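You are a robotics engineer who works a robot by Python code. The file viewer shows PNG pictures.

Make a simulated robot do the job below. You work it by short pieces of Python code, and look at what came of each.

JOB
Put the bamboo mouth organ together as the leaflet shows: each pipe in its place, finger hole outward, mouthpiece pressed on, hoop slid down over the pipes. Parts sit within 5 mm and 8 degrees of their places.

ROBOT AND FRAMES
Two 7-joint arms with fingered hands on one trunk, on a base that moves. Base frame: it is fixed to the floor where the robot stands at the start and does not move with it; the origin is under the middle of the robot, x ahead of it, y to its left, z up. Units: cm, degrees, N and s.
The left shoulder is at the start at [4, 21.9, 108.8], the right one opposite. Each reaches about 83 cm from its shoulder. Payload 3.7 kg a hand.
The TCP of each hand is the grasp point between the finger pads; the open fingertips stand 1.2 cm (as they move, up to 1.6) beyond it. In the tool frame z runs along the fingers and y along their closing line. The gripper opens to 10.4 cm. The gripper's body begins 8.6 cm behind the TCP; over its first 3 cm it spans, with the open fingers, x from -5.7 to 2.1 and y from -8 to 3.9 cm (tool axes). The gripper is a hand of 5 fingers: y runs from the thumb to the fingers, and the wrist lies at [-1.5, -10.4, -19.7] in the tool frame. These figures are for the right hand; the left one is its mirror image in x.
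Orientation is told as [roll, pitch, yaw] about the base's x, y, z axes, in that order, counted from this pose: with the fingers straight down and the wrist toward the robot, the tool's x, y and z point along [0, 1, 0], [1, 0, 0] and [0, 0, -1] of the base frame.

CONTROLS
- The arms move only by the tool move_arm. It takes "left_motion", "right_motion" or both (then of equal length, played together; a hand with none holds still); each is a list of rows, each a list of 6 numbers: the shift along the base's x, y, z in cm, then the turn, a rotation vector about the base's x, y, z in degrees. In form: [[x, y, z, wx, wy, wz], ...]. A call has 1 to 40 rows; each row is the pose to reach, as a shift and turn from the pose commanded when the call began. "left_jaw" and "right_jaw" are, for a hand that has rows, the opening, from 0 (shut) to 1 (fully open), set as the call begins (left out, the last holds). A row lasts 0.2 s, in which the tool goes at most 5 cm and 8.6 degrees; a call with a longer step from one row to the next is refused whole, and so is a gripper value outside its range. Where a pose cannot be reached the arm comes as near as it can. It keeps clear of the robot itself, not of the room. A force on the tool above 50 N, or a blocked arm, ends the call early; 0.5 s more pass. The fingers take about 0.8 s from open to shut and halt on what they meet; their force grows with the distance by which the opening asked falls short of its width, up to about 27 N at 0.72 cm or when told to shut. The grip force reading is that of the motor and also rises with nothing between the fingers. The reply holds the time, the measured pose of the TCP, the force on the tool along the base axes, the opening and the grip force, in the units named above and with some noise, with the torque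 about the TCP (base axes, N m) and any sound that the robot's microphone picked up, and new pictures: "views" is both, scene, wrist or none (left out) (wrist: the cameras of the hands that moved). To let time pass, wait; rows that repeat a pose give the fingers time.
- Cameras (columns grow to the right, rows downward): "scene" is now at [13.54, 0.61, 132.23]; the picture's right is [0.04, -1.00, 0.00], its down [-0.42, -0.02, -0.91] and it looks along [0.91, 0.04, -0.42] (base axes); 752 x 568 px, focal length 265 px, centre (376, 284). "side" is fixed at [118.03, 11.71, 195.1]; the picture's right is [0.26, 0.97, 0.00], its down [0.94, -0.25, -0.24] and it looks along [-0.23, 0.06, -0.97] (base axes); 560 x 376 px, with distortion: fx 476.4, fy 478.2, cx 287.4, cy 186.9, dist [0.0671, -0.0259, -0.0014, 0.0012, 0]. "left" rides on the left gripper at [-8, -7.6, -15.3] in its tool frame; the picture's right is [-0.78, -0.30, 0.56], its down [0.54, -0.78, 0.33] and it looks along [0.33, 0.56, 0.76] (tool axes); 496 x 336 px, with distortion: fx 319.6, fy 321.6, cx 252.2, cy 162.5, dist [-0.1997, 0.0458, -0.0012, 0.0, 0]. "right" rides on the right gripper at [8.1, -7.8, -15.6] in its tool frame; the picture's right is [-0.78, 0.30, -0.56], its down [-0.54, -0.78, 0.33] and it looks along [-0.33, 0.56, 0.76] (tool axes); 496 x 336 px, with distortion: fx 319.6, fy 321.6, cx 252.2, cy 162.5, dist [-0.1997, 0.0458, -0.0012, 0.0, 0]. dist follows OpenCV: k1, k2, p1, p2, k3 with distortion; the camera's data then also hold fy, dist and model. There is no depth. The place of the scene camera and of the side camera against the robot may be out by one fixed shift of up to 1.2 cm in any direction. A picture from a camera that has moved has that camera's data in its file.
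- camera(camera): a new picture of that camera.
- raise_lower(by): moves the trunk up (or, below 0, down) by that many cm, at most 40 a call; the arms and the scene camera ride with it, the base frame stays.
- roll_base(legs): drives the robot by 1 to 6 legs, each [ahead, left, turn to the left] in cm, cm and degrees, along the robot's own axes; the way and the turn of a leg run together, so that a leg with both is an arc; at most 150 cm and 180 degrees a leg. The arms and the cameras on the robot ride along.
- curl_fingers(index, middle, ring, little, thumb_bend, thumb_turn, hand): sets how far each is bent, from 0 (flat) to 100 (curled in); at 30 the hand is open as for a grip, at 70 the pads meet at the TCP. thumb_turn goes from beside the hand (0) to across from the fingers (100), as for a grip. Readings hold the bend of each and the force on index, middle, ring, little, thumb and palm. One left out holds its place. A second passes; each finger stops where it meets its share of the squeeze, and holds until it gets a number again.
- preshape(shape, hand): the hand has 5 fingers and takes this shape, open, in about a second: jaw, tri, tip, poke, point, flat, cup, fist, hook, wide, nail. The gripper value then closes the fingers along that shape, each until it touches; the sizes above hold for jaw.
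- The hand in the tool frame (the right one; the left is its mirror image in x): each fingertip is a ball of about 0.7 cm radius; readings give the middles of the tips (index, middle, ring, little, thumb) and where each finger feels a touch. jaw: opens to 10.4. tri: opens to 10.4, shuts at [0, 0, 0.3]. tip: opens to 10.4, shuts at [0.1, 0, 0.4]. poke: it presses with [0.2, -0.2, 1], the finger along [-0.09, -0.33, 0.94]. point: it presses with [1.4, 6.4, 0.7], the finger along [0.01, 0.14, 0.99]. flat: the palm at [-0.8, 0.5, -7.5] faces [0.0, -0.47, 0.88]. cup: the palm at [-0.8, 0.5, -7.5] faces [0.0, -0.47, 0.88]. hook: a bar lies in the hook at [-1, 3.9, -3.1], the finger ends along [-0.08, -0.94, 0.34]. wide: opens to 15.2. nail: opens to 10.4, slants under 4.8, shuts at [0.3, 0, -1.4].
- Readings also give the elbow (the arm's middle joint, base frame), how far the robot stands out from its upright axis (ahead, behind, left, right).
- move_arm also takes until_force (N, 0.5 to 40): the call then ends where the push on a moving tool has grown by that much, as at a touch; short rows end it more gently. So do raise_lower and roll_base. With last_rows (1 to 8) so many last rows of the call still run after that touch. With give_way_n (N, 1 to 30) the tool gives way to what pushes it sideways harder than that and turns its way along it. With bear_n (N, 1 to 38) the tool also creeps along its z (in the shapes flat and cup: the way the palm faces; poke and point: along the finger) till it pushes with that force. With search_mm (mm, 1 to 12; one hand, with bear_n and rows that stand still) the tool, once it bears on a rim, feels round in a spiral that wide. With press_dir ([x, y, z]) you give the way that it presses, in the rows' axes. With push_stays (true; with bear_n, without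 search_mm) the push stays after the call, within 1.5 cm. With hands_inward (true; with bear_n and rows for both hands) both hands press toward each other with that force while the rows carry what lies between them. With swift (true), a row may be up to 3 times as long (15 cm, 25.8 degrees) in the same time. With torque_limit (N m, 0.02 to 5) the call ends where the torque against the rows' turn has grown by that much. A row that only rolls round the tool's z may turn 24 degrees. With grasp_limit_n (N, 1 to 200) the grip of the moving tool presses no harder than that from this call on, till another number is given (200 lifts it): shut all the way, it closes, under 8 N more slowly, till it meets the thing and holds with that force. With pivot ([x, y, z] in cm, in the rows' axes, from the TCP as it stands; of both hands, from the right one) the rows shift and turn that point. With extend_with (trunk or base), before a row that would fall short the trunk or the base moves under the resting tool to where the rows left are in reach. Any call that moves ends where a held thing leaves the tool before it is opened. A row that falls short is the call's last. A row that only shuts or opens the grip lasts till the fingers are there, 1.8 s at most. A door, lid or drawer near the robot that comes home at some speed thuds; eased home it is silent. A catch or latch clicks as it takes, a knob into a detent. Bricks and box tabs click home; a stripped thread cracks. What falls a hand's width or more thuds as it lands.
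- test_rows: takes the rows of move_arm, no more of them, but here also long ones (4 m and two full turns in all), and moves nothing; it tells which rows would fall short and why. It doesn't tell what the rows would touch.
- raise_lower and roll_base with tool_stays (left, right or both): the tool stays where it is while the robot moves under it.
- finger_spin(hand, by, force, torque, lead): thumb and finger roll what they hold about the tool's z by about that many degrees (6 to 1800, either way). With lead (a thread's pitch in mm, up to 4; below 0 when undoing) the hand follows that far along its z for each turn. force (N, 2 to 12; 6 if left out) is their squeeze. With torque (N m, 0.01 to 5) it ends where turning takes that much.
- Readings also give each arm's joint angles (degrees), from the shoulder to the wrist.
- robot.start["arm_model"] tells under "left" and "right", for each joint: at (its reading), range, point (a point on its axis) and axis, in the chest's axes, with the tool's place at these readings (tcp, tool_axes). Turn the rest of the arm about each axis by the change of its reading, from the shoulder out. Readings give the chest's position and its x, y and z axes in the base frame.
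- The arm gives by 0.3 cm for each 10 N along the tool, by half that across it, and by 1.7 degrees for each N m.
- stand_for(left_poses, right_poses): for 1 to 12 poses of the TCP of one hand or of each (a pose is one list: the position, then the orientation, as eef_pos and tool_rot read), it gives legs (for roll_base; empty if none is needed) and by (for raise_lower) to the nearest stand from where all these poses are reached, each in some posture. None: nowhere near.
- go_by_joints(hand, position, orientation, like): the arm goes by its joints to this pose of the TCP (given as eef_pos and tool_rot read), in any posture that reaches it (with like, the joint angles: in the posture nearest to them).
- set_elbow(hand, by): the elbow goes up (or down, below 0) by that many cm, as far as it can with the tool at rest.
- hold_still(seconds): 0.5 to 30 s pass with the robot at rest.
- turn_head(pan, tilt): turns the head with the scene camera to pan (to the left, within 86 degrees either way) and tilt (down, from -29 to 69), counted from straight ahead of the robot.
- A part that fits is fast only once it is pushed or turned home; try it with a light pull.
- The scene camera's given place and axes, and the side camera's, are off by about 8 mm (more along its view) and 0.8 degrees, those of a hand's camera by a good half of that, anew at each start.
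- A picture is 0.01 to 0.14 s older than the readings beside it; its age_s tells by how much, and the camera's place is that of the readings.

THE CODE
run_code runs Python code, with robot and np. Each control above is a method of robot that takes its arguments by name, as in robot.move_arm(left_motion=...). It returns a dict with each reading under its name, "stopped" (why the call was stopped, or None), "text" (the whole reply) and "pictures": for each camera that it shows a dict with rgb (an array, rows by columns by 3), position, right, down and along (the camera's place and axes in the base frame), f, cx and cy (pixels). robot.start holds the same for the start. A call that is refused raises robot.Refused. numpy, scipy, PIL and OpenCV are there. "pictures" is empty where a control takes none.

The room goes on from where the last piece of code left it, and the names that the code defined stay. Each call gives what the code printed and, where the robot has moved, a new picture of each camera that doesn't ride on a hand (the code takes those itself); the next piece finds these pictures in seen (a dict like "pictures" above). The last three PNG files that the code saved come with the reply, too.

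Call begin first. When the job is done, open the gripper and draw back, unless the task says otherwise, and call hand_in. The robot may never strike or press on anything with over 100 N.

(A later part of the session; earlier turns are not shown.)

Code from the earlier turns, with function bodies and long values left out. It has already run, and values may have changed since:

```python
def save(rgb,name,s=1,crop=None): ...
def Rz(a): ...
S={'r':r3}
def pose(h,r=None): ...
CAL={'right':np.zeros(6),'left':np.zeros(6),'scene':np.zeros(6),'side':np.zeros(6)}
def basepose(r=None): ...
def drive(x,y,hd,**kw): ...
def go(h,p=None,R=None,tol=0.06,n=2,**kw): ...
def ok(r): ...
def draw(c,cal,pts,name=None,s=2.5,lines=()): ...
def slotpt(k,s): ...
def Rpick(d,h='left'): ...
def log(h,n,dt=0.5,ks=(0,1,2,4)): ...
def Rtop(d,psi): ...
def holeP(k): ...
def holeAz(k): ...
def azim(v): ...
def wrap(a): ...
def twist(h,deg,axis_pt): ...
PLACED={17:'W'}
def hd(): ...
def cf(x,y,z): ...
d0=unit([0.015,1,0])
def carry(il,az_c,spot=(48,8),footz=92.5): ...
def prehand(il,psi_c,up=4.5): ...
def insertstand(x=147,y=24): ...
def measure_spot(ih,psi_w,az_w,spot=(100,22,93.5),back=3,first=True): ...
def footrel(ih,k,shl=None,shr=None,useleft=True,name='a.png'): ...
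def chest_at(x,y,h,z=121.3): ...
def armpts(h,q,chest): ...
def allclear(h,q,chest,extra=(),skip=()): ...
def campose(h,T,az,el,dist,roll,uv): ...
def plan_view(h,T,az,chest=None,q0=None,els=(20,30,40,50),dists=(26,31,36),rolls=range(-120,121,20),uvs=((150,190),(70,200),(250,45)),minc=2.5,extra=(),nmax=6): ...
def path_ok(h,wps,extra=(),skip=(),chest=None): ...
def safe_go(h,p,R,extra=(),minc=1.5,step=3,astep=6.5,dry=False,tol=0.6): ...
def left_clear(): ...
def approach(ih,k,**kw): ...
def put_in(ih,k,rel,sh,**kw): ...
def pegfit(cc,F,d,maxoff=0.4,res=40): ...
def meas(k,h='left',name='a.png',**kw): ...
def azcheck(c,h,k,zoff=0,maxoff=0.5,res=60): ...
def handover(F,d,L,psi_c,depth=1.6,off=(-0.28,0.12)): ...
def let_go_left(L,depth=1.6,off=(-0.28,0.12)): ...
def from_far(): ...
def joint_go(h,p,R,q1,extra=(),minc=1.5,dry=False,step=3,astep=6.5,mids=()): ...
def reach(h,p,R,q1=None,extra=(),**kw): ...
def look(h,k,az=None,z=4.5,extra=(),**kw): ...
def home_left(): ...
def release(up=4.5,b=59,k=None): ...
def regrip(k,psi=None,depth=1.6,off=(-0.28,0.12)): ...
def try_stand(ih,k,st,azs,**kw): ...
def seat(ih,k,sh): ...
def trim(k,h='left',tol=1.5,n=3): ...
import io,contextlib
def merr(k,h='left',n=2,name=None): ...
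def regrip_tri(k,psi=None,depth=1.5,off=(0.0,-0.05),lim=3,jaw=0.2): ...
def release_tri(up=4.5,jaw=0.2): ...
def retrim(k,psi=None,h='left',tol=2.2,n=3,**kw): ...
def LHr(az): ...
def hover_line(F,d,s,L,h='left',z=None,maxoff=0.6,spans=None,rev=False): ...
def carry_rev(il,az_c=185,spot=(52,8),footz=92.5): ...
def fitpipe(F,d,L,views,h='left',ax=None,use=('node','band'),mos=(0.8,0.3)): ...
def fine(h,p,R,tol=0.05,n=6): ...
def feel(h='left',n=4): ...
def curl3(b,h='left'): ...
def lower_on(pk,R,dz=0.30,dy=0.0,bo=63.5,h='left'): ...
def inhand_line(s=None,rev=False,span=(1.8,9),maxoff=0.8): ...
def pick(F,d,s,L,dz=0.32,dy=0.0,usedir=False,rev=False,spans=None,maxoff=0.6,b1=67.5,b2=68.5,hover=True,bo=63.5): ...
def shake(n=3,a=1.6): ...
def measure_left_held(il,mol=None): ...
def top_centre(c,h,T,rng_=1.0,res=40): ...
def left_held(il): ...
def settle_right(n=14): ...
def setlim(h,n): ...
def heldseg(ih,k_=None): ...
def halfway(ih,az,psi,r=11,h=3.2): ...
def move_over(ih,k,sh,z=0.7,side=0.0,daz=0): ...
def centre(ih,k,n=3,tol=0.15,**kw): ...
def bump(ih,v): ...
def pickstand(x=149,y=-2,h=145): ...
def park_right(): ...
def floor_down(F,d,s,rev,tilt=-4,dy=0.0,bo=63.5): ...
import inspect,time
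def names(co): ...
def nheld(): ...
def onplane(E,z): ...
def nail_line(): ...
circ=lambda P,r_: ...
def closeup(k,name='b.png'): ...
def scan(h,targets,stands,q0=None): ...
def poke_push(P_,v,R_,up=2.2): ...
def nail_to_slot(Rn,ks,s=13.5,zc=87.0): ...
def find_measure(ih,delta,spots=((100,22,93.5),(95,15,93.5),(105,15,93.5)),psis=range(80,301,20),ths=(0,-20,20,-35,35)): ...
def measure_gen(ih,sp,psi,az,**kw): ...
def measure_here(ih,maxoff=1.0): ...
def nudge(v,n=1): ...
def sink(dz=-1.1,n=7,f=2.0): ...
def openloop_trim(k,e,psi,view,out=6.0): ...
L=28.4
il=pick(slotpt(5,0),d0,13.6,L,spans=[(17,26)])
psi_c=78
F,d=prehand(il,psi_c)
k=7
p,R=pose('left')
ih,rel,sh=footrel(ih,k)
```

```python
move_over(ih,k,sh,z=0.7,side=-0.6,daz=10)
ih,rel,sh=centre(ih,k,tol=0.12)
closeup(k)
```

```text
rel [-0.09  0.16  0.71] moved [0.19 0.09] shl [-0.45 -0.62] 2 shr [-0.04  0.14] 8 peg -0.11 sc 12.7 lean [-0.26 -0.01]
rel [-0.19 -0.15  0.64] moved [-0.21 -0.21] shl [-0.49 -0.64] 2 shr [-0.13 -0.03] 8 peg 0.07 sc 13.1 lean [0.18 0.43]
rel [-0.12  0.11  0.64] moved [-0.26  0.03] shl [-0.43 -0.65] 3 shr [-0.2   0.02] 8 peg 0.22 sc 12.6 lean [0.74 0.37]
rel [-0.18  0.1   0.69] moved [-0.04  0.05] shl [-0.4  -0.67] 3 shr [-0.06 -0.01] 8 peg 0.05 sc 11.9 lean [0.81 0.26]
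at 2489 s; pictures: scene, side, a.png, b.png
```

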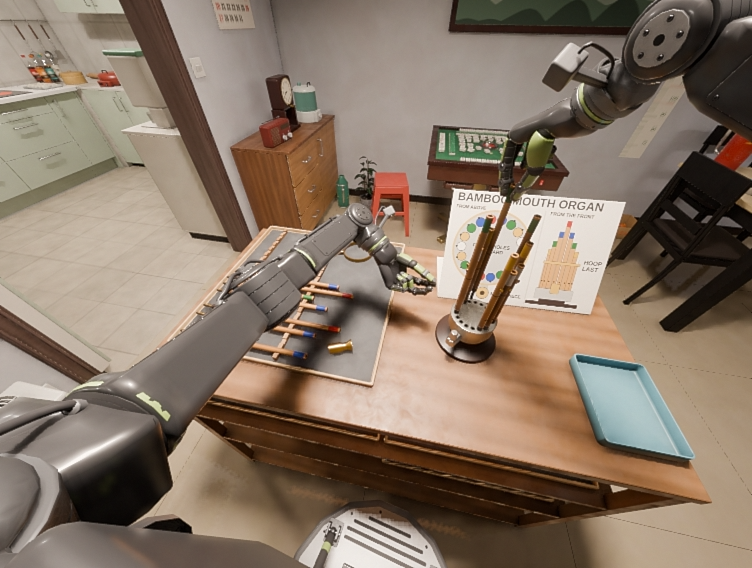

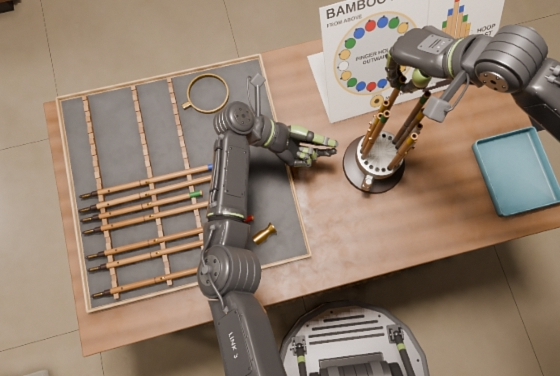

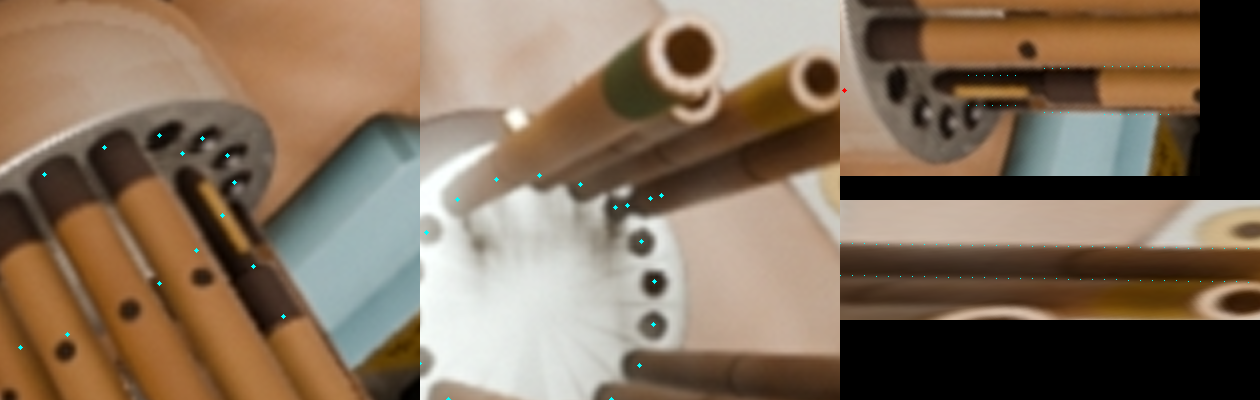

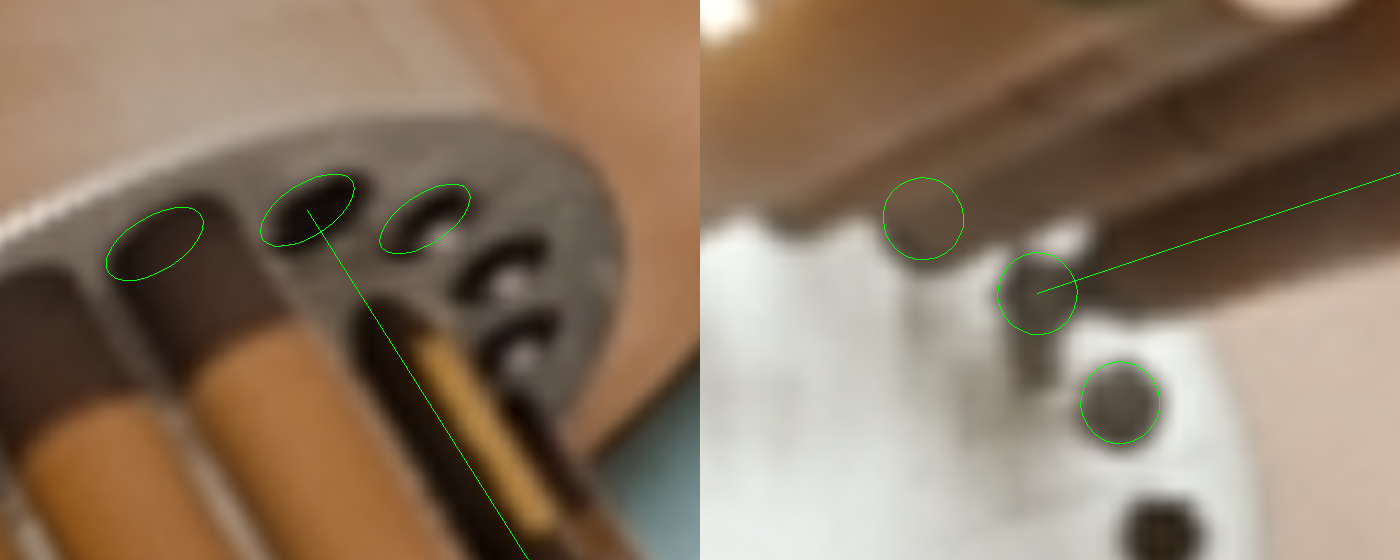

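```python
nudge([0.03,-0.03,-0.75]);closeup(k)
```

```text
None [-0.34  0.14  0.11]
at 2491 s; pictures: scene, side, b.png
```

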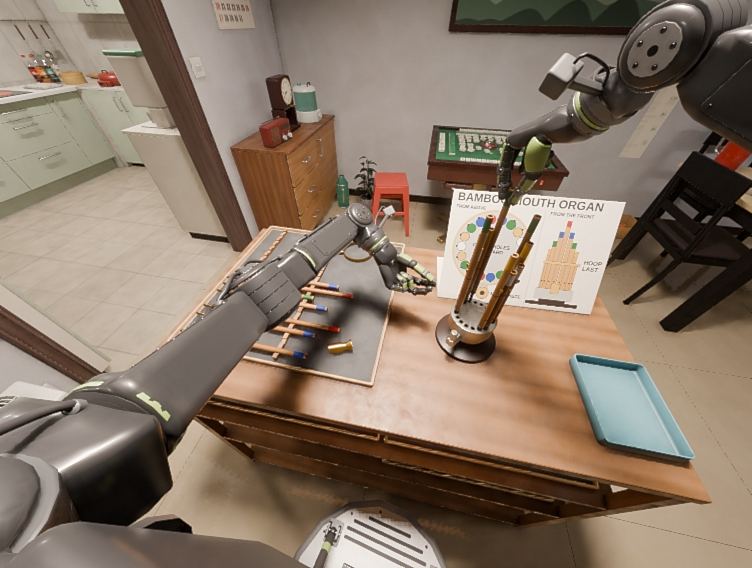

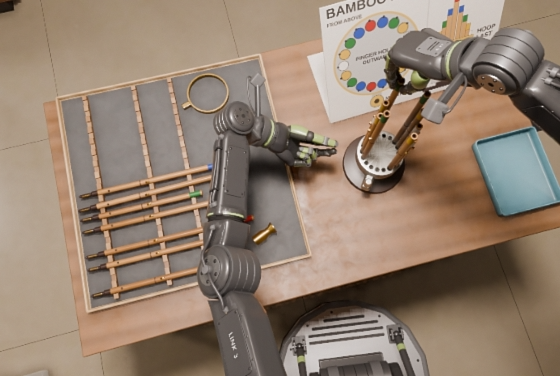

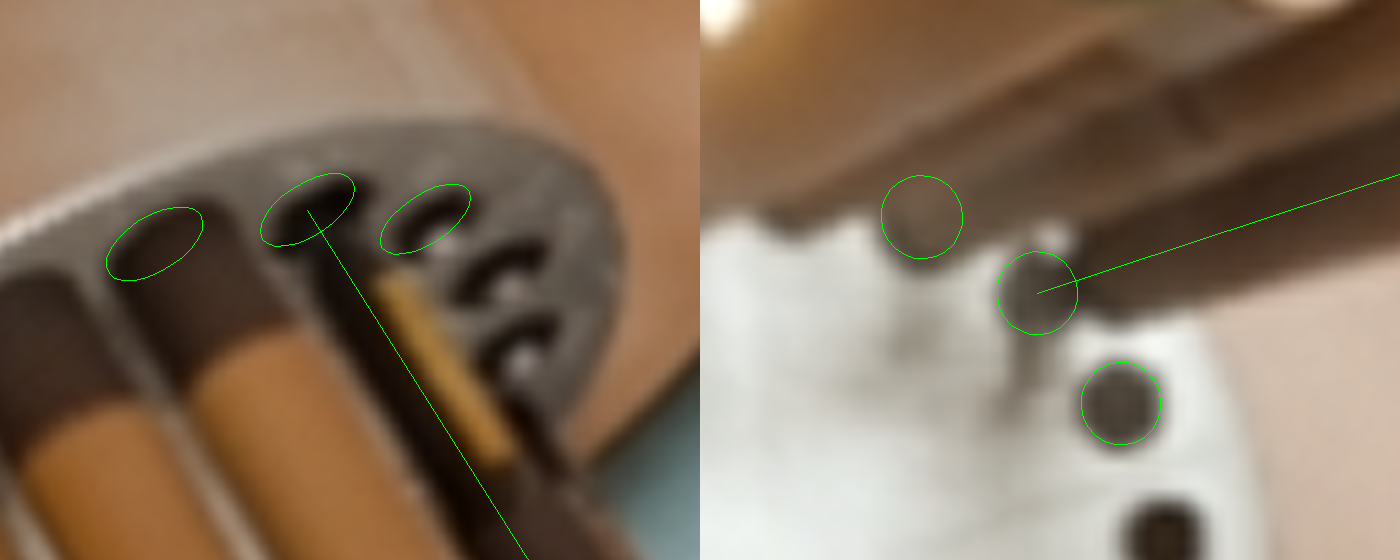

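```python
r=sink(-1.25,8)
if not r['stopped']:
    r=seat(ih,k,sh)
    if not r['stopped']: r=sink(-0.4,4)
    log('right',1,ks=(0,1,4))
    nudge([0,0,0.06])
    u_=pose('right')[1]@ih['u'];print('hole az',azim(u_),holeAz(k))
    twist('right',wrap(holeAz(k)-azim(u_)),holeP(k));print(azim(pose('right')[1]@ih['u']))
    e=meas(k,'left',name='a.png')
closeup(k)
```

```text
None [-0.33  0.01 -1.29] [2.2, 4.0, 0.0, 0.0, 3.8, 0.0]
foot [-0.32 -0.01 -2.36] F [-0.3, 0.1, 0.3] ff [2.1, 3.9, 0.0, 0.0, 3.9, 0.1]
foot [-0.34 -0.08 -3.21] F [-0.1, 0.0, -0.6] ff [2.2, 4.0, 0.1, 0.1, 3.9, 0.1]
stopped in row 4 (right hand): the force on the tool changed by as much as was asked; the commanded pose now lies on the row's line, as far along as the tool got [-0.45 -0.07 -3.31] [0.9, 2.6, 0.0, 0.1, 3.2, 0.0]
2498.8 ff [2.9, 3.8, 0.0, 0.0, 4.4, 0.0] b [66, 65, 100, 100, 69, 100] tips [[1.06, 0.5], [1.2, 0.44], [-0.78, 0.33]] touch [[0.24, 0.68, 0.5], [-0.8, 0.79, 0.48], [-0.21, -0.19, 0.3]] g 5.5 o 0.41
None [-0.41 -0.02 -3.27]
hole az 202.72408919504497 192.59505429562552
192.42630663548053
k 7 ERR edge 6.3 collar -0.9 th -41 s 6.70 c 0.77 off 0.17 r 0.57 | 0.12 r 0.48 sc 18.5
at 2503 s; pictures: scene, side, a.png, b.png
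```

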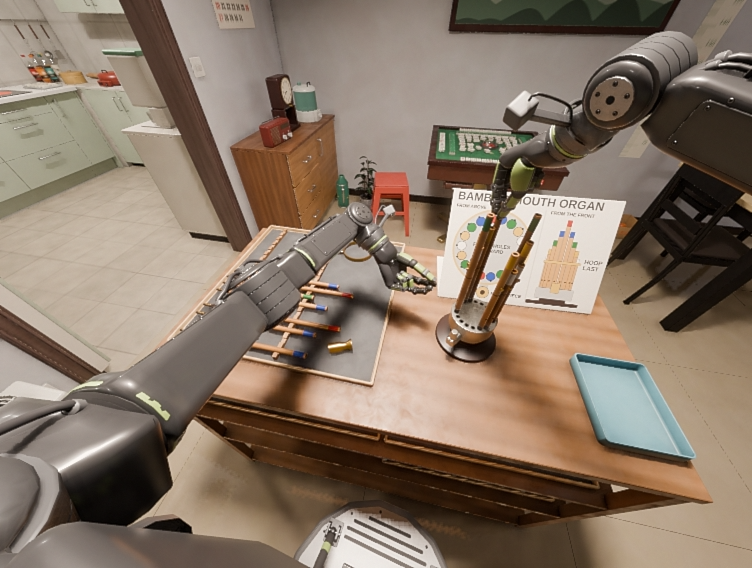

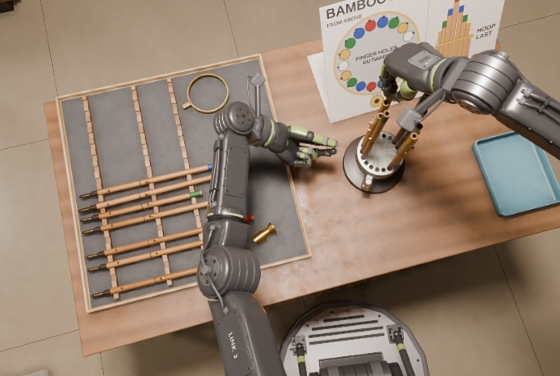

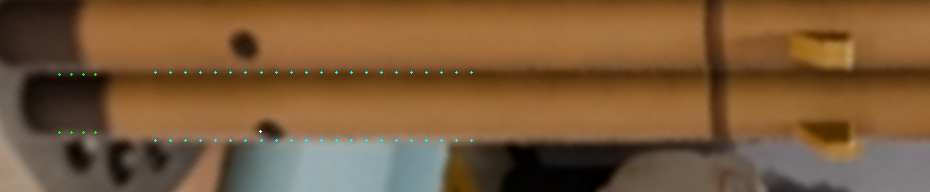

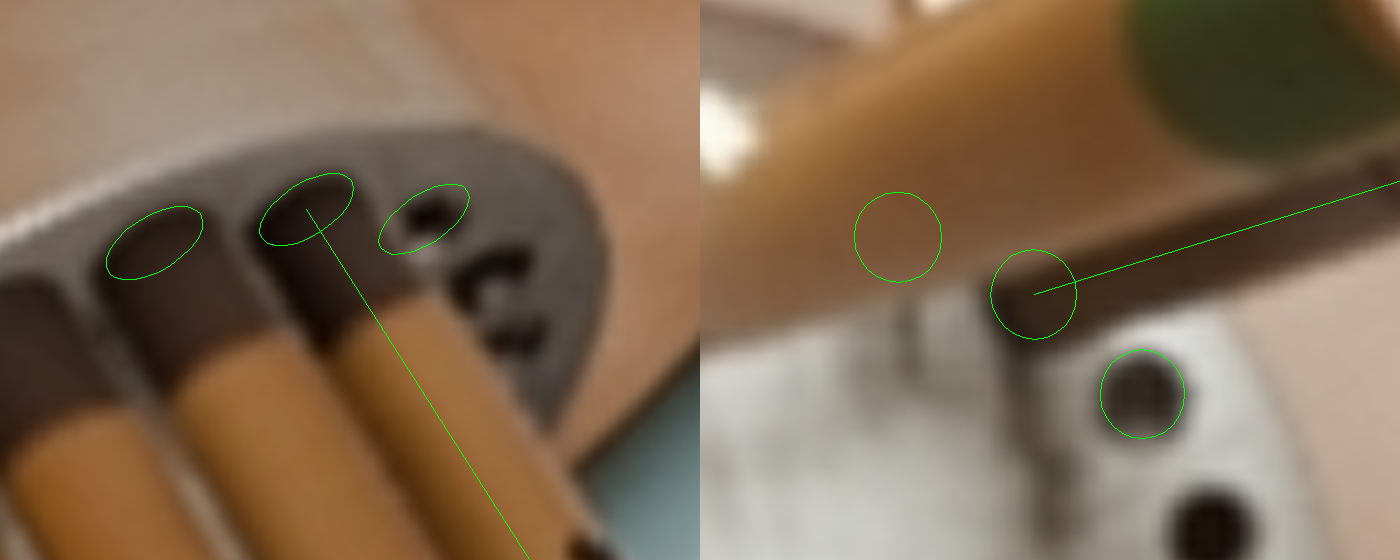

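```python
PLACED[7]='G';release_tri(4.5,0.2);e=meas(k,'left',name='a.png')
t0=time.time()
for st in ((148.5,20,150,121),(149.5,15,130,121),(149.5,22,125,116),(149.5,25,110,121)):
    for az in (225,212,200,188):
        o_=plan_view('left',holeP(7)+[0,0,4.5],az,chest=chest_at(*st),q0=[66,14,-48,31,103,-92,81],nmax=2,els=(25,40,52),dists=(22,27),rolls=range(120,261,20),uvs=((160,170),(300,60),(60,150)),minc=2.0)
        print(st,az,[(x['el'],x['dist'],x['uv'],x['roll'],int(x['mg']),round(float(x['c']),1)) for x in o_])
print(time.time()-t0)
```

```text
k 7 ERR edge 10.3 collar 4.3 th -37 s 6.73 c 0.78 off 0.17 r 0.55 | 0.12 r 0.48 sc 23.0
(148.5, 20, 150, 121) 225 [(25, 22, (60, 150), 180, 6, 3.1), (40, 22, (60, 150), 200, 18, 3.8)]
(148.5, 20, 150, 121) 212 [(52, 22, (60, 150), 180, 10, 4.7), (52, 22, (60, 150), 160, 6, 4.9)]
(148.5, 20, 150, 121) 200 []
(148.5, 20, 150, 121) 188 []
(149.5, 15, 130, 121) 225 [(25, 22, (60, 150), 200, 19, 3.2), (25, 22, (60, 150), 180, 15, 3.1)]
(149.5, 15, 130, 121) 212 [(40, 22, (60, 150), 200, 12, 4.6), (40, 22, (60, 150), 180, 8, 4.3)]
(149.5, 15, 130, 121) 200 [(52, 22, (60, 150), 180, 7, 5.3), (52, 27, (160, 170), 180, 11, 4.7)]
(149.5, 15, 130, 121) 188 []
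(149.5, 22, 125, 116) 225 [(25, 22, (60, 150), 200, 18, 3.2), (25, 22, (60, 150), 180, 13, 3.1)]
(149.5, 22, 125, 116) 212 [(40, 22, (60, 150), 220, 12, 4.5), (40, 22, (60, 150), 200, 9, 4.6)]
(149.5, 22, 125, 116) 200 [(52, 22, (60, 150), 200, 8, 5.5), (52, 22, (60, 150), 220, 11, 3.1)]
(149.5, 22, 125, 116) 188 []
(149.5, 25, 110, 121) 225 [(25, 22, (60, 150), 160, 9, 4.1), (25, 22, (60, 150), 140, 7, 3.4)]
(149.5, 25, 110, 121) 212 [(25, 22, (60, 150), 180, 12, 3.7), (25, 22, (60, 150), 200, 10, 3.5)]
(149.5, 25, 110, 121) 200 [(40, 22, (60, 150), 200, 9, 5.2), (40, 22, (60, 150), 180, 10, 5.0)]
(149.5, 25, 110, 121) 188 [(52, 22, (60, 150), 180, 9, 5.9), (52, 22, (60, 150), 200, 11, 4.3)]
10.207842826843262
at 2507 s; pictures: scene, side, a.png
```

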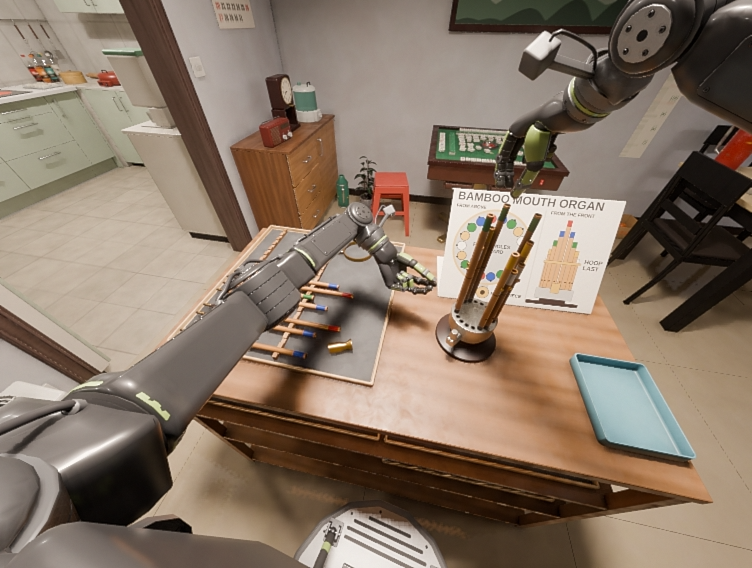

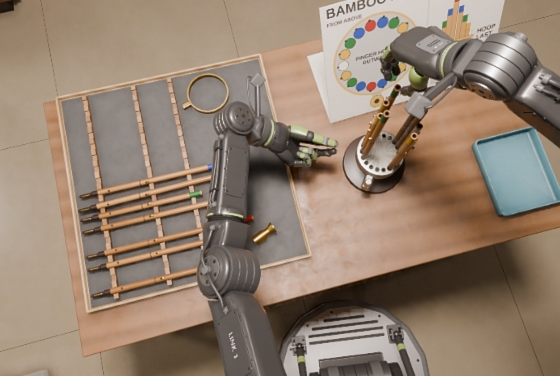

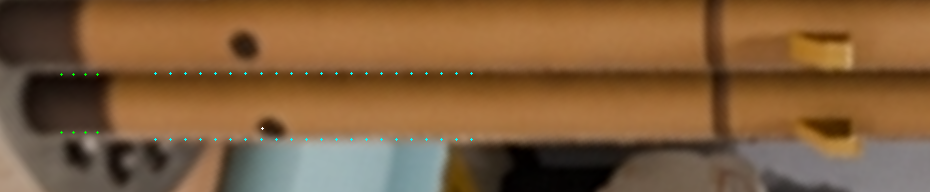

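```python
p,R=pose('right');ok(go('right',p+[6,2,2],Rtop([0,0,1],185),tol=1))
p,R=pose('left');ok(go('left',p+[0,-4,3],R,tol=1))
drive(148.6,20,148,tool_stays='both');print(basepose(),pose('left')[0],pose('right')[0],S['r']['right_joint angles'])
SV=dict(z=4.5,els=(40,46,52),dists=(22,25),rolls=range(160,221,20),uvs=((60,150),(160,170)),minc=2.0)
for az in (208,212,216):
    o_=plan_view('left',holeP(7)+[0,0,4.5],az,nmax=3,**{kk:v for kk,v in SV.items() if kk!='z'});print(az,[(x['el'],x['dist'],x['uv'],x['roll'],int(x['mg']),round(float(x['c']),1)) for x in o_])
x=look('left',7,212,**SV);e=meas(7,'left',name='b.png');save(S['c']['rgb'],'a.png',1.6)
```

```text
[148.24  19.7  148.3 ] [88.6  25.22 99.96] [ 93.58  40.67 122.2 ] [112.5, -1.2, -84.9, 53.5, 92.1, -72.0, 21.4]
208 [(52, 22, (60, 150), 180, 8, 4.9), (46, 25, (160, 170), 160, 10, 2.3), (46, 25, (160, 170), 180, 7, 3.7)]
212 [(46, 22, (60, 150), 180, 7, 4.5), (52, 22, (60, 150), 160, 7, 4.9), (52, 22, (60, 150), 180, 10, 4.7)]
216 [(40, 22, (60, 150), 180, 7, 4.1), (46, 22, (60, 150), 160, 7, 5.0), (46, 22, (60, 150), 180, 10, 4.3)]
path clearance 4.5 margin 5
look left 7 212 46 22 (60, 150) 180 [77.8, 25.7, -58.4, 30.5, 83.8, -111.3, 65.0]
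k 7 ERR edge 2.5 collar -3.9 th -16 s 6.68 c 0.91 off 0.01 r 0.63 | -0.06 r 0.58 sc 2.8
at 2519 s; pictures: scene, side, b.png, a.png
```

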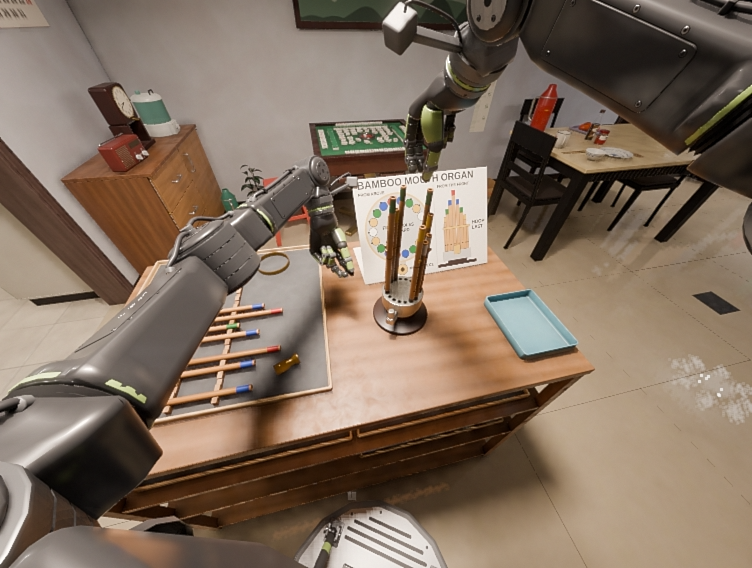

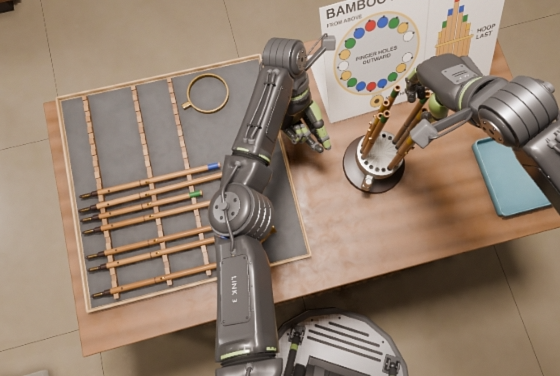

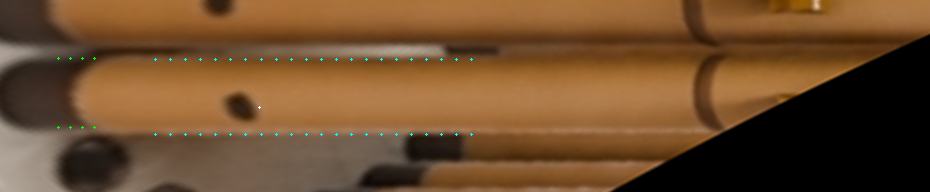

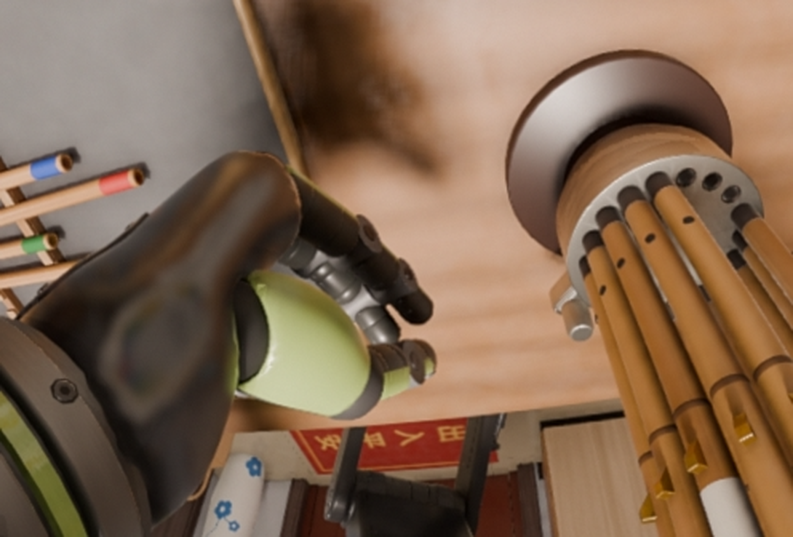

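```python
def merr2(k,h='left',n=3,name=None):
    with contextlib.redirect_stdout(io.StringIO()): v=np.array([meas(k,h,name=name) for i in range(n)])
    print('  err',k,'edge',np.round(v[:,0],1),'collar',np.round(v[:,1],1));return v.mean(0)
merr2(7);merr2(8,name='b.png');merr2(9)
```

```text
err 7 edge [2.1 1.6 1.8] collar [-3.8 -3.8 -9.8]
  err 8 edge [-8.7 -8.5 -8.6] collar [ 2.9 -0.7 -0.8]
  err 9 edge [-3.5 -3.6 -3.2] collar [13.7 13.7 14.1]
at 2523 s; pictures: scene, side, b.png
```

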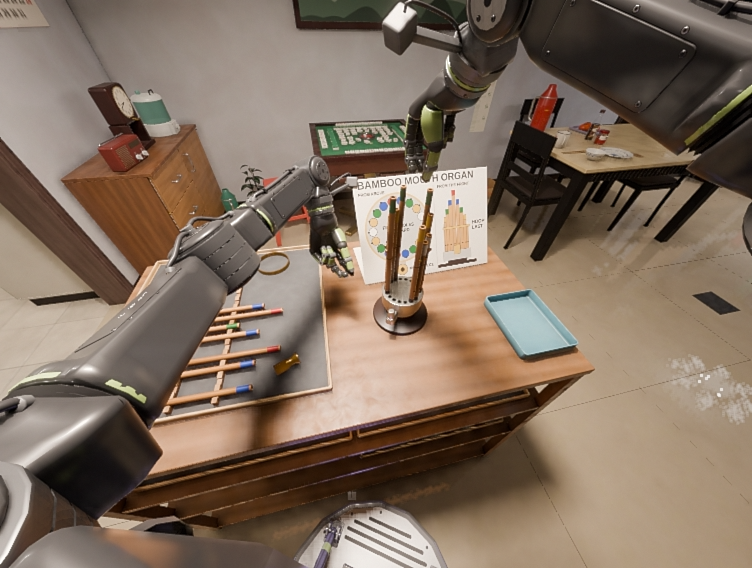

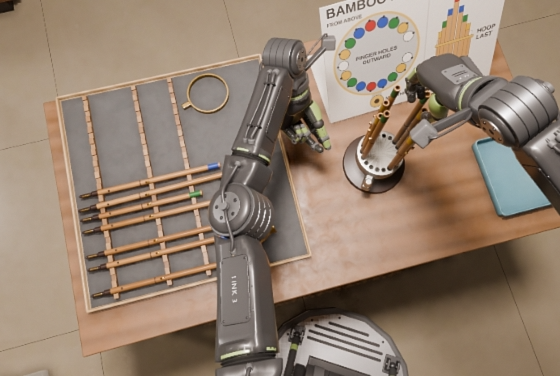

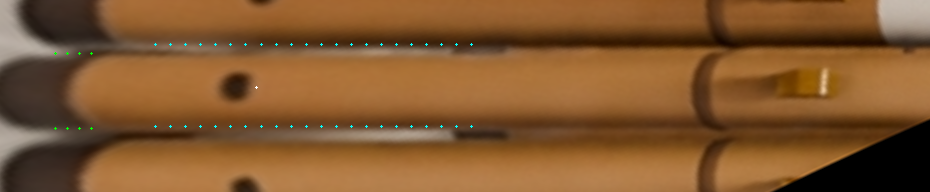

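```python
top=holeP(7)+[0,0,25.35];psi=185
ok(go('right',top+[0,0,3.2],Rtop([0,0,1],psi),step=1.5,tol=0.3))
regrip_tri(7,psi);e=merr2(7)[0]
if abs(e)<15: twist('right',-(e+0.7),holeP(7));e=merr2(7)[0]
release_tri(4.5,0.2);e=merr2(7,name='b.png')
```

```text
2534.3 ff [0.6, 2.5, 0.0, 0.0, 2.6, 0.1] b [71, 68, 98, 99, 66, 100] tips [[0.54, 0.41], [0.87, 0.41], [-1.33, 0.3]] touch [[0.26, 0.21, 0.45], [-0.6, 0.46, 0.43], [-0.15, -0.68, 0.28]] g 2.5 o 0.5
  err 7 edge [-2.1 -1.5 -2.2] collar [-10.2 -10.2 -18.2]
  err 7 edge [-1.3 -1.  -1. ] collar [-16.   -8.1  -8.1]
  err 7 edge [ 0.   0.4 -0. ] collar [-7.  -5.6 -6. ]
at 2543 s; pictures: scene, side, b.png
```

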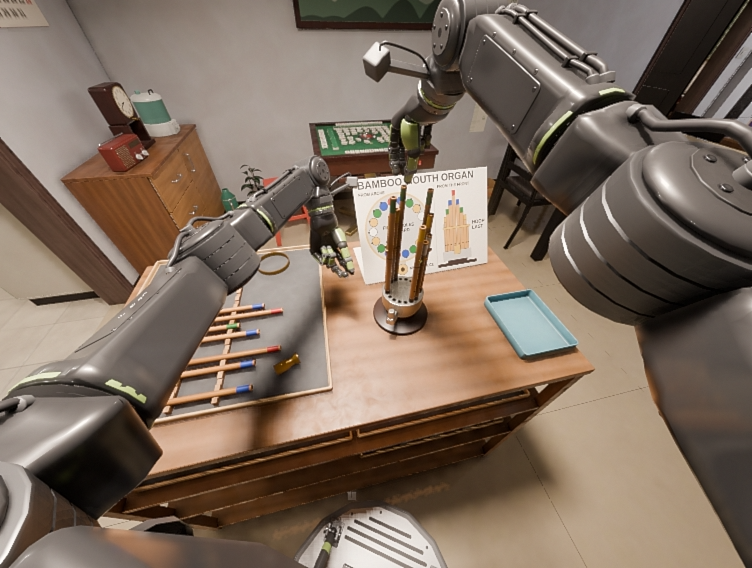

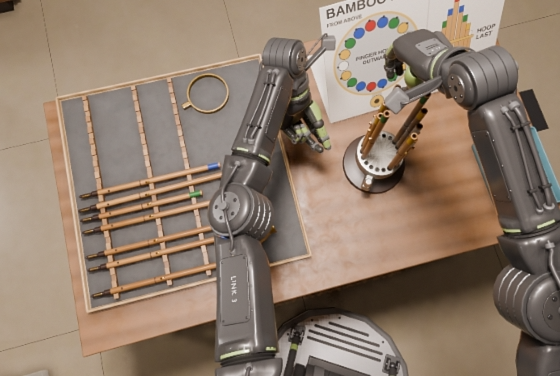

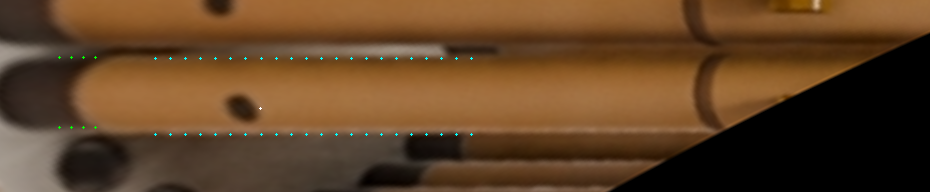

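```python
park_right()
p,R=pose('left');ok(go('left',p+[2,-8,4],R,tol=2))
assert reach('left',cf(52,32,103),Rtop([0,0,1],hd()),step=3.5,tol=1.5)
drive(149.7,-2,145);print(basepose(),pose('left')[0]);setlim('left',5)
L=33.3;curl3(63.5)
ok(go('left',slotpt(8,14.5)+[0,0,3.5],Rpick(d0),via=[(slotpt(8,14.5)+[2,0,10],Rpick(d0))],tol=0.1))
F8,d8,E,c=hover_line(slotpt(8,0)+[-0.2,0,0],d0,14.5,L,spans=[(17,29)],maxoff=0.8);print(F8-slotpt(8,0),d8)
draw(c,CAL['left'],[F8+s*d8 for s in (0,4.3,6.9,14.3,16,30.25,33.3)],'a.png',2,lines=[[slotpt(k_,s) for s in range(0,34,2)] for k_ in (8,9)])
```

```text
path clearance 0.8 margin 13
path clearance 8.0 margin 5
[150.14  -1.99 145.3 ] [ 88.82   1.63 102.81]
hover: lateral [-0.28 -0.34] w [0.65 0.65] axial 0.83 {'band': 0.82} dir [0.02 1.   0.  ]
[0.03 0.83 0.  ] [0.02 1.   0.  ]
at 2564 s; pictures: scene, side, a.png
```

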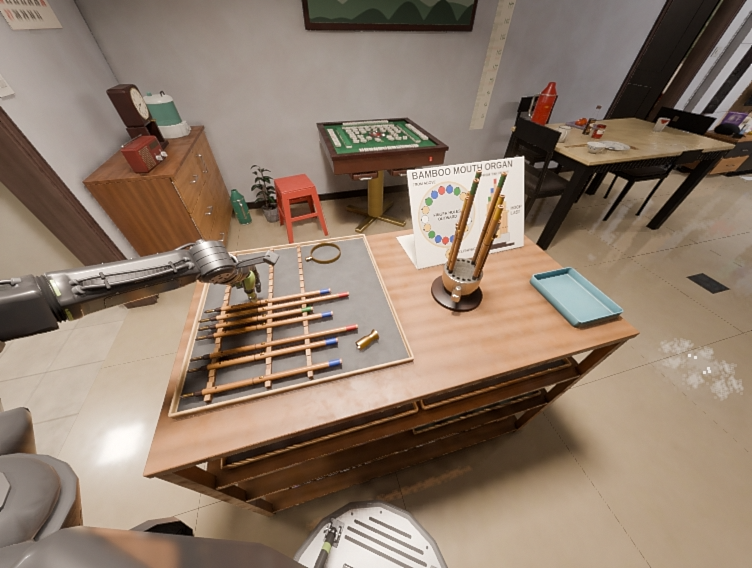

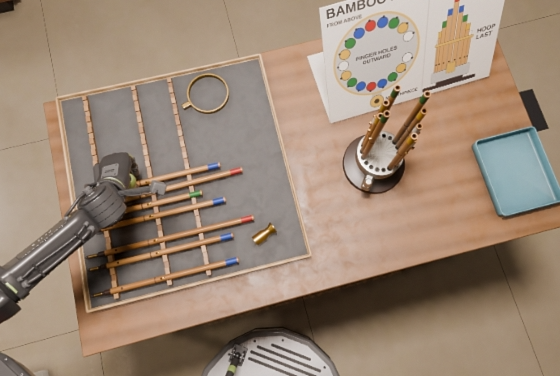

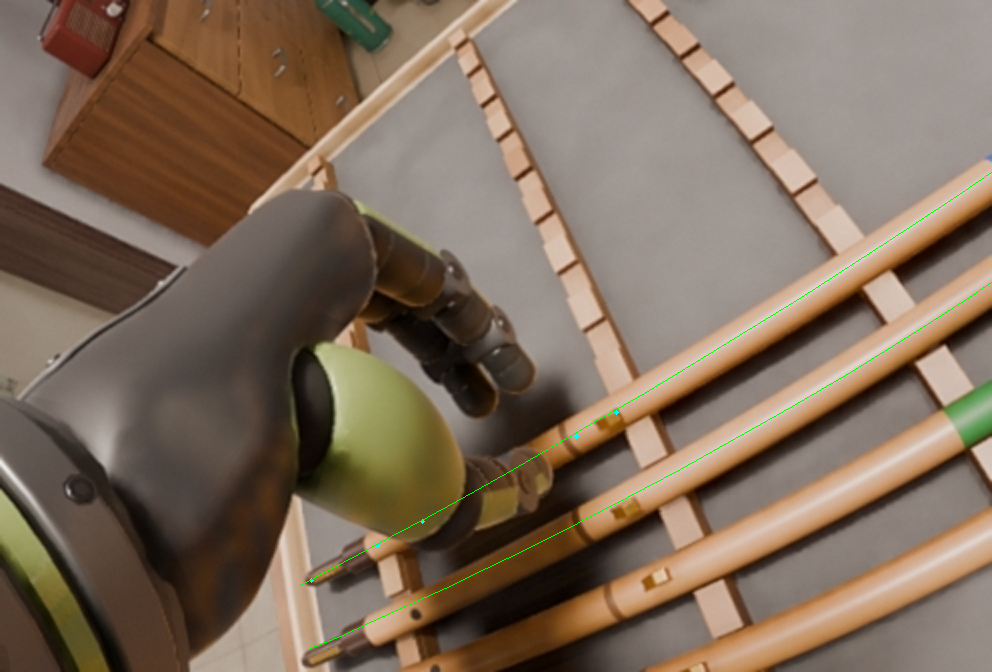

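```python
F8=F8+[0,-0.1,0]
il=pick(F8,d0,14.0,L,hover=False,dz=0.32)
shake(2)
```

```text
at [ 0.07  0.04 -0.03] [0.1, 0.0, 0.1, 0.0, 1.4, 0.0]
  t 2574.6 z 84.5 Fz 0.29 ff [0.8 1.2 2. ] tipz [0.43 0.57 0.41] touchz [0.48 0.42 0.4 ] dz [ 0.05 -0.15 -0.01] y [ 0.56  0.59 -0.59] b [65.0, 66.0, 68.0]
  t 2576.6 z 84.48 Fz 0.20 ff [2.  2.1 4.2] tipz [0.4  0.52 0.26] touchz [0.38 0.51 0.39] dz [-0.03 -0.01  0.13] y [ 0.55  0.6  -0.67] b [66.0, 66.0, 67.0]
  t 2579.0 z 85.05 Fz -0.15 ff [2.3 1.9 4.1] tipz [0.43 0.52 0.32] touchz [0.43 0.36 0.39] dz [ 0.   -0.16  0.07] y [ 0.6   0.58 -0.63] b [66.0, 66.0, 67.0]
offset at grip 0.27 along [ 0.    0.89 -0.46] slope 1.5 deg w [0.65 0.64]
None
  t 2583.0 z 84.9 Fz -0.57 ff [2.2 1.9 4.1] tipz [0.43 0.52 0.32] touchz [0.41 0.41 0.41] dz [-0.02 -0.11  0.09] y [ 0.65  0.68 -0.61] b [66.0, 66.0, 67.0]
offset at grip 0.40 along [-0.    0.89 -0.45] slope 1.4 deg w [0.66 0.64]
at 2584 s; pictures: scene, side, a.png
```

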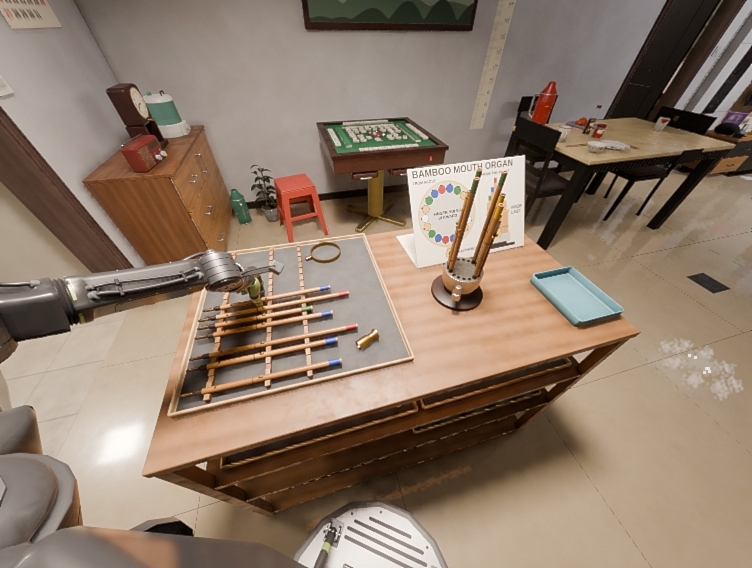

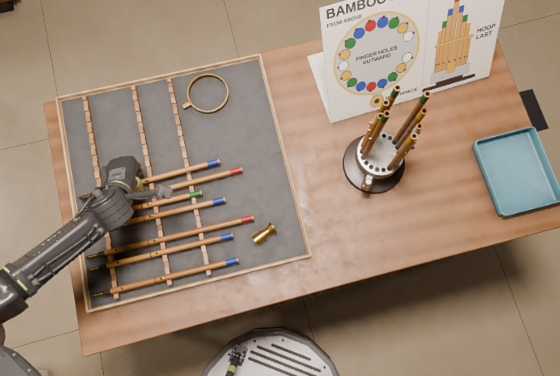

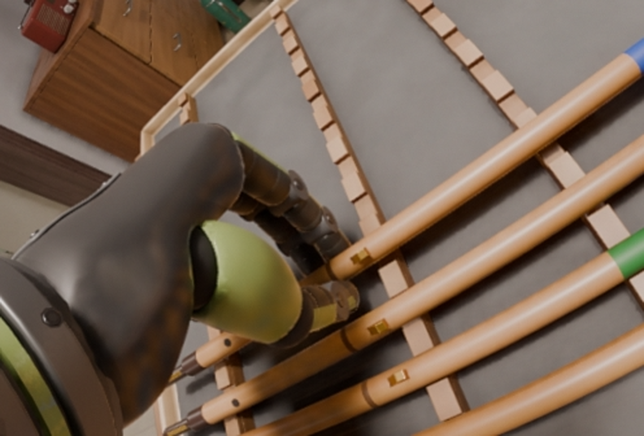

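```python
il['line']=(0.25,il['line'][1])
carry(il,62,footz=91);psi_c=82
F,d=prehand(il,psi_c)
```

```text
t 2595.0 z 104.98 Fz -0.37 ff [2.3 1.8 4. ] tipz [0.43 0.52 0.32] touchz [0.36 0.38 0.41] dz [-0.07 -0.14  0.09] y [ 0.59  0.62 -0.55] b [66.0, 66.0, 67.0]
[108.6, -24.75, 103.65] [42.1, 43.2, -47.0, 85.0, 145.0, -52.7, 2.8]
top seen [-0.25 -0.2   0.  ] score 1.70 ax {'band': 0.22} in left tool [-19.52   0.69   0.06]
at 2602 s; pictures: scene, side, a.png
```

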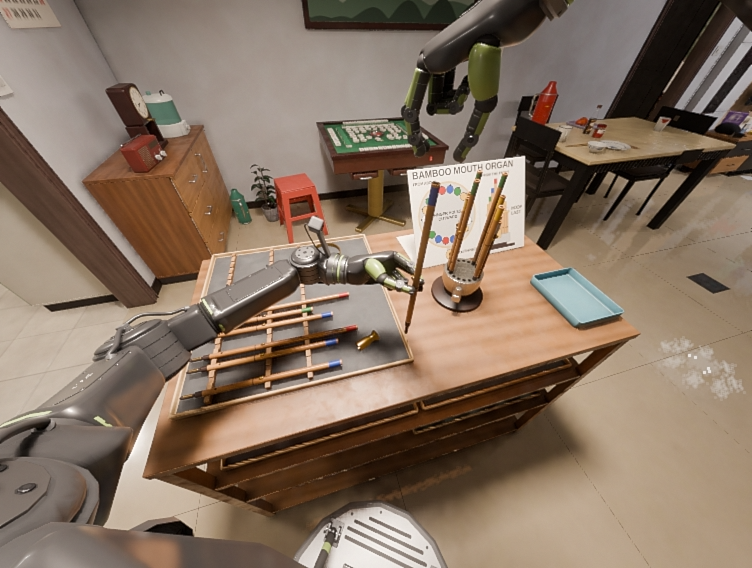

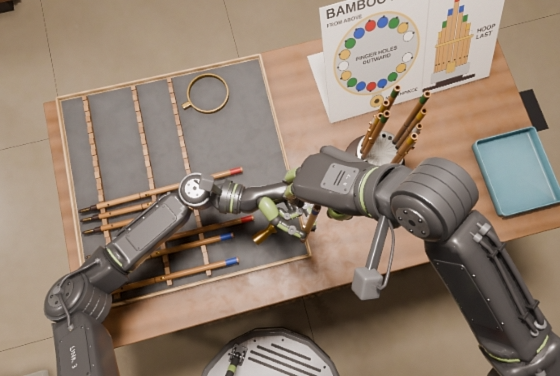

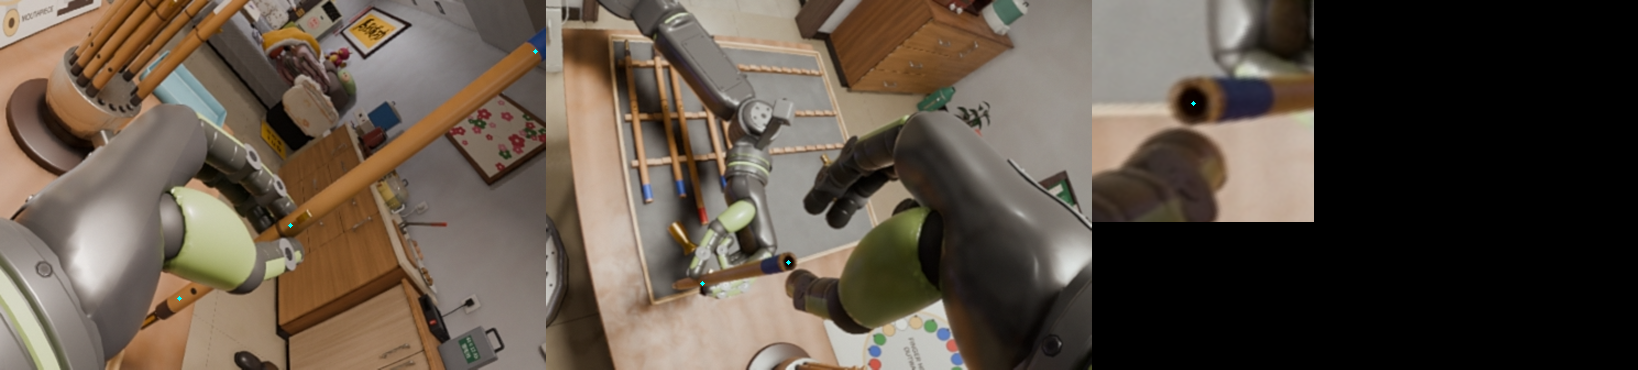

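```python
ih=handover(F,d,L,psi_c)
insertstand(147,24)
ih=measure_spot(ih,255,245,spot=(100,22,92))
```

```text
2610.8 ff [0.8, 2.7, 0.1, 0.0, 3.2, 0.1] b [67, 68, 100, 100, 68, 100] tips [[0.93, 0.51], [1.03, 0.43], [-1.01, 0.35]] touch [[0.21, 0.63, 0.5], [-0.69, 0.7, 0.39], [-0.16, -0.39, 0.28]] g 3.3 o 0.6
2612.8 ff [0.9, 2.7, 0.0, 0.0, 3.2, 0.0] b [67, 68, 100, 100, 68, 100] tips [[0.93, 0.51], [1.03, 0.43], [-1.01, 0.35]] touch [[0.16, 0.62, 0.47], [-0.74, 0.69, 0.41], [-0.19, -0.34, 0.28]] g 4.0 o 0.6
2617.0 ff [0.7, 2.6, 0.0, 0.1, 3.2, 0.1] b [67, 68, 100, 100, 68, 100] tips [[0.93, 0.51], [1.03, 0.43], [-1.01, 0.35]] touch [[0.23, 0.58, 0.43], [-0.75, 0.82, 0.39], [-0.17, -0.38, 0.29]] g 2.9 o 0.6
[146.95  23.45 179.6 ]
2622.2 ff [0.5, 2.5, 0.0, 0.0, 3.1, 0.1] b [67, 68, 100, 100, 68, 100] tips [[0.93, 0.51], [1.03, 0.43], [-1.01, 0.35]] touch [[0.23, 0.64, 0.39], [-0.78, 0.72, 0.39], [-0.21, -0.4, 0.29]] g 3.0 o 0.59
path clearance 3.9 margin 24
F [-0.44 -0.34 32.33] d [  -0.     2.1 -100. ] tl [-0.03  0.14 -0.03] res [-0.6  0.6 -0.1  0.1  0.5 -0.3 -0.3  0.  -3.1 -1.5] LM [(14.3, -0.03), (4.3, 0.03), (14.3, 0.04), (4.3, 0.0)]
F [-0.47 -0.41 32.39] d [   0.2    2.4 -100. ] tl [ 0.04  0.17 -0.04] res [-0.6  0.5 -0.1  0.1  0.5 -0.4 -0.3 -0.  -2.9 -1.6] LM [(14.3, -0.03), (4.3, 0.03), (14.3, 0.04), (4.3, 0.0)]
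hole az 266.7 th 7 s 6.94 c 1.00 delta 11.7
at 2630 s; pictures: scene, side, a.png
```

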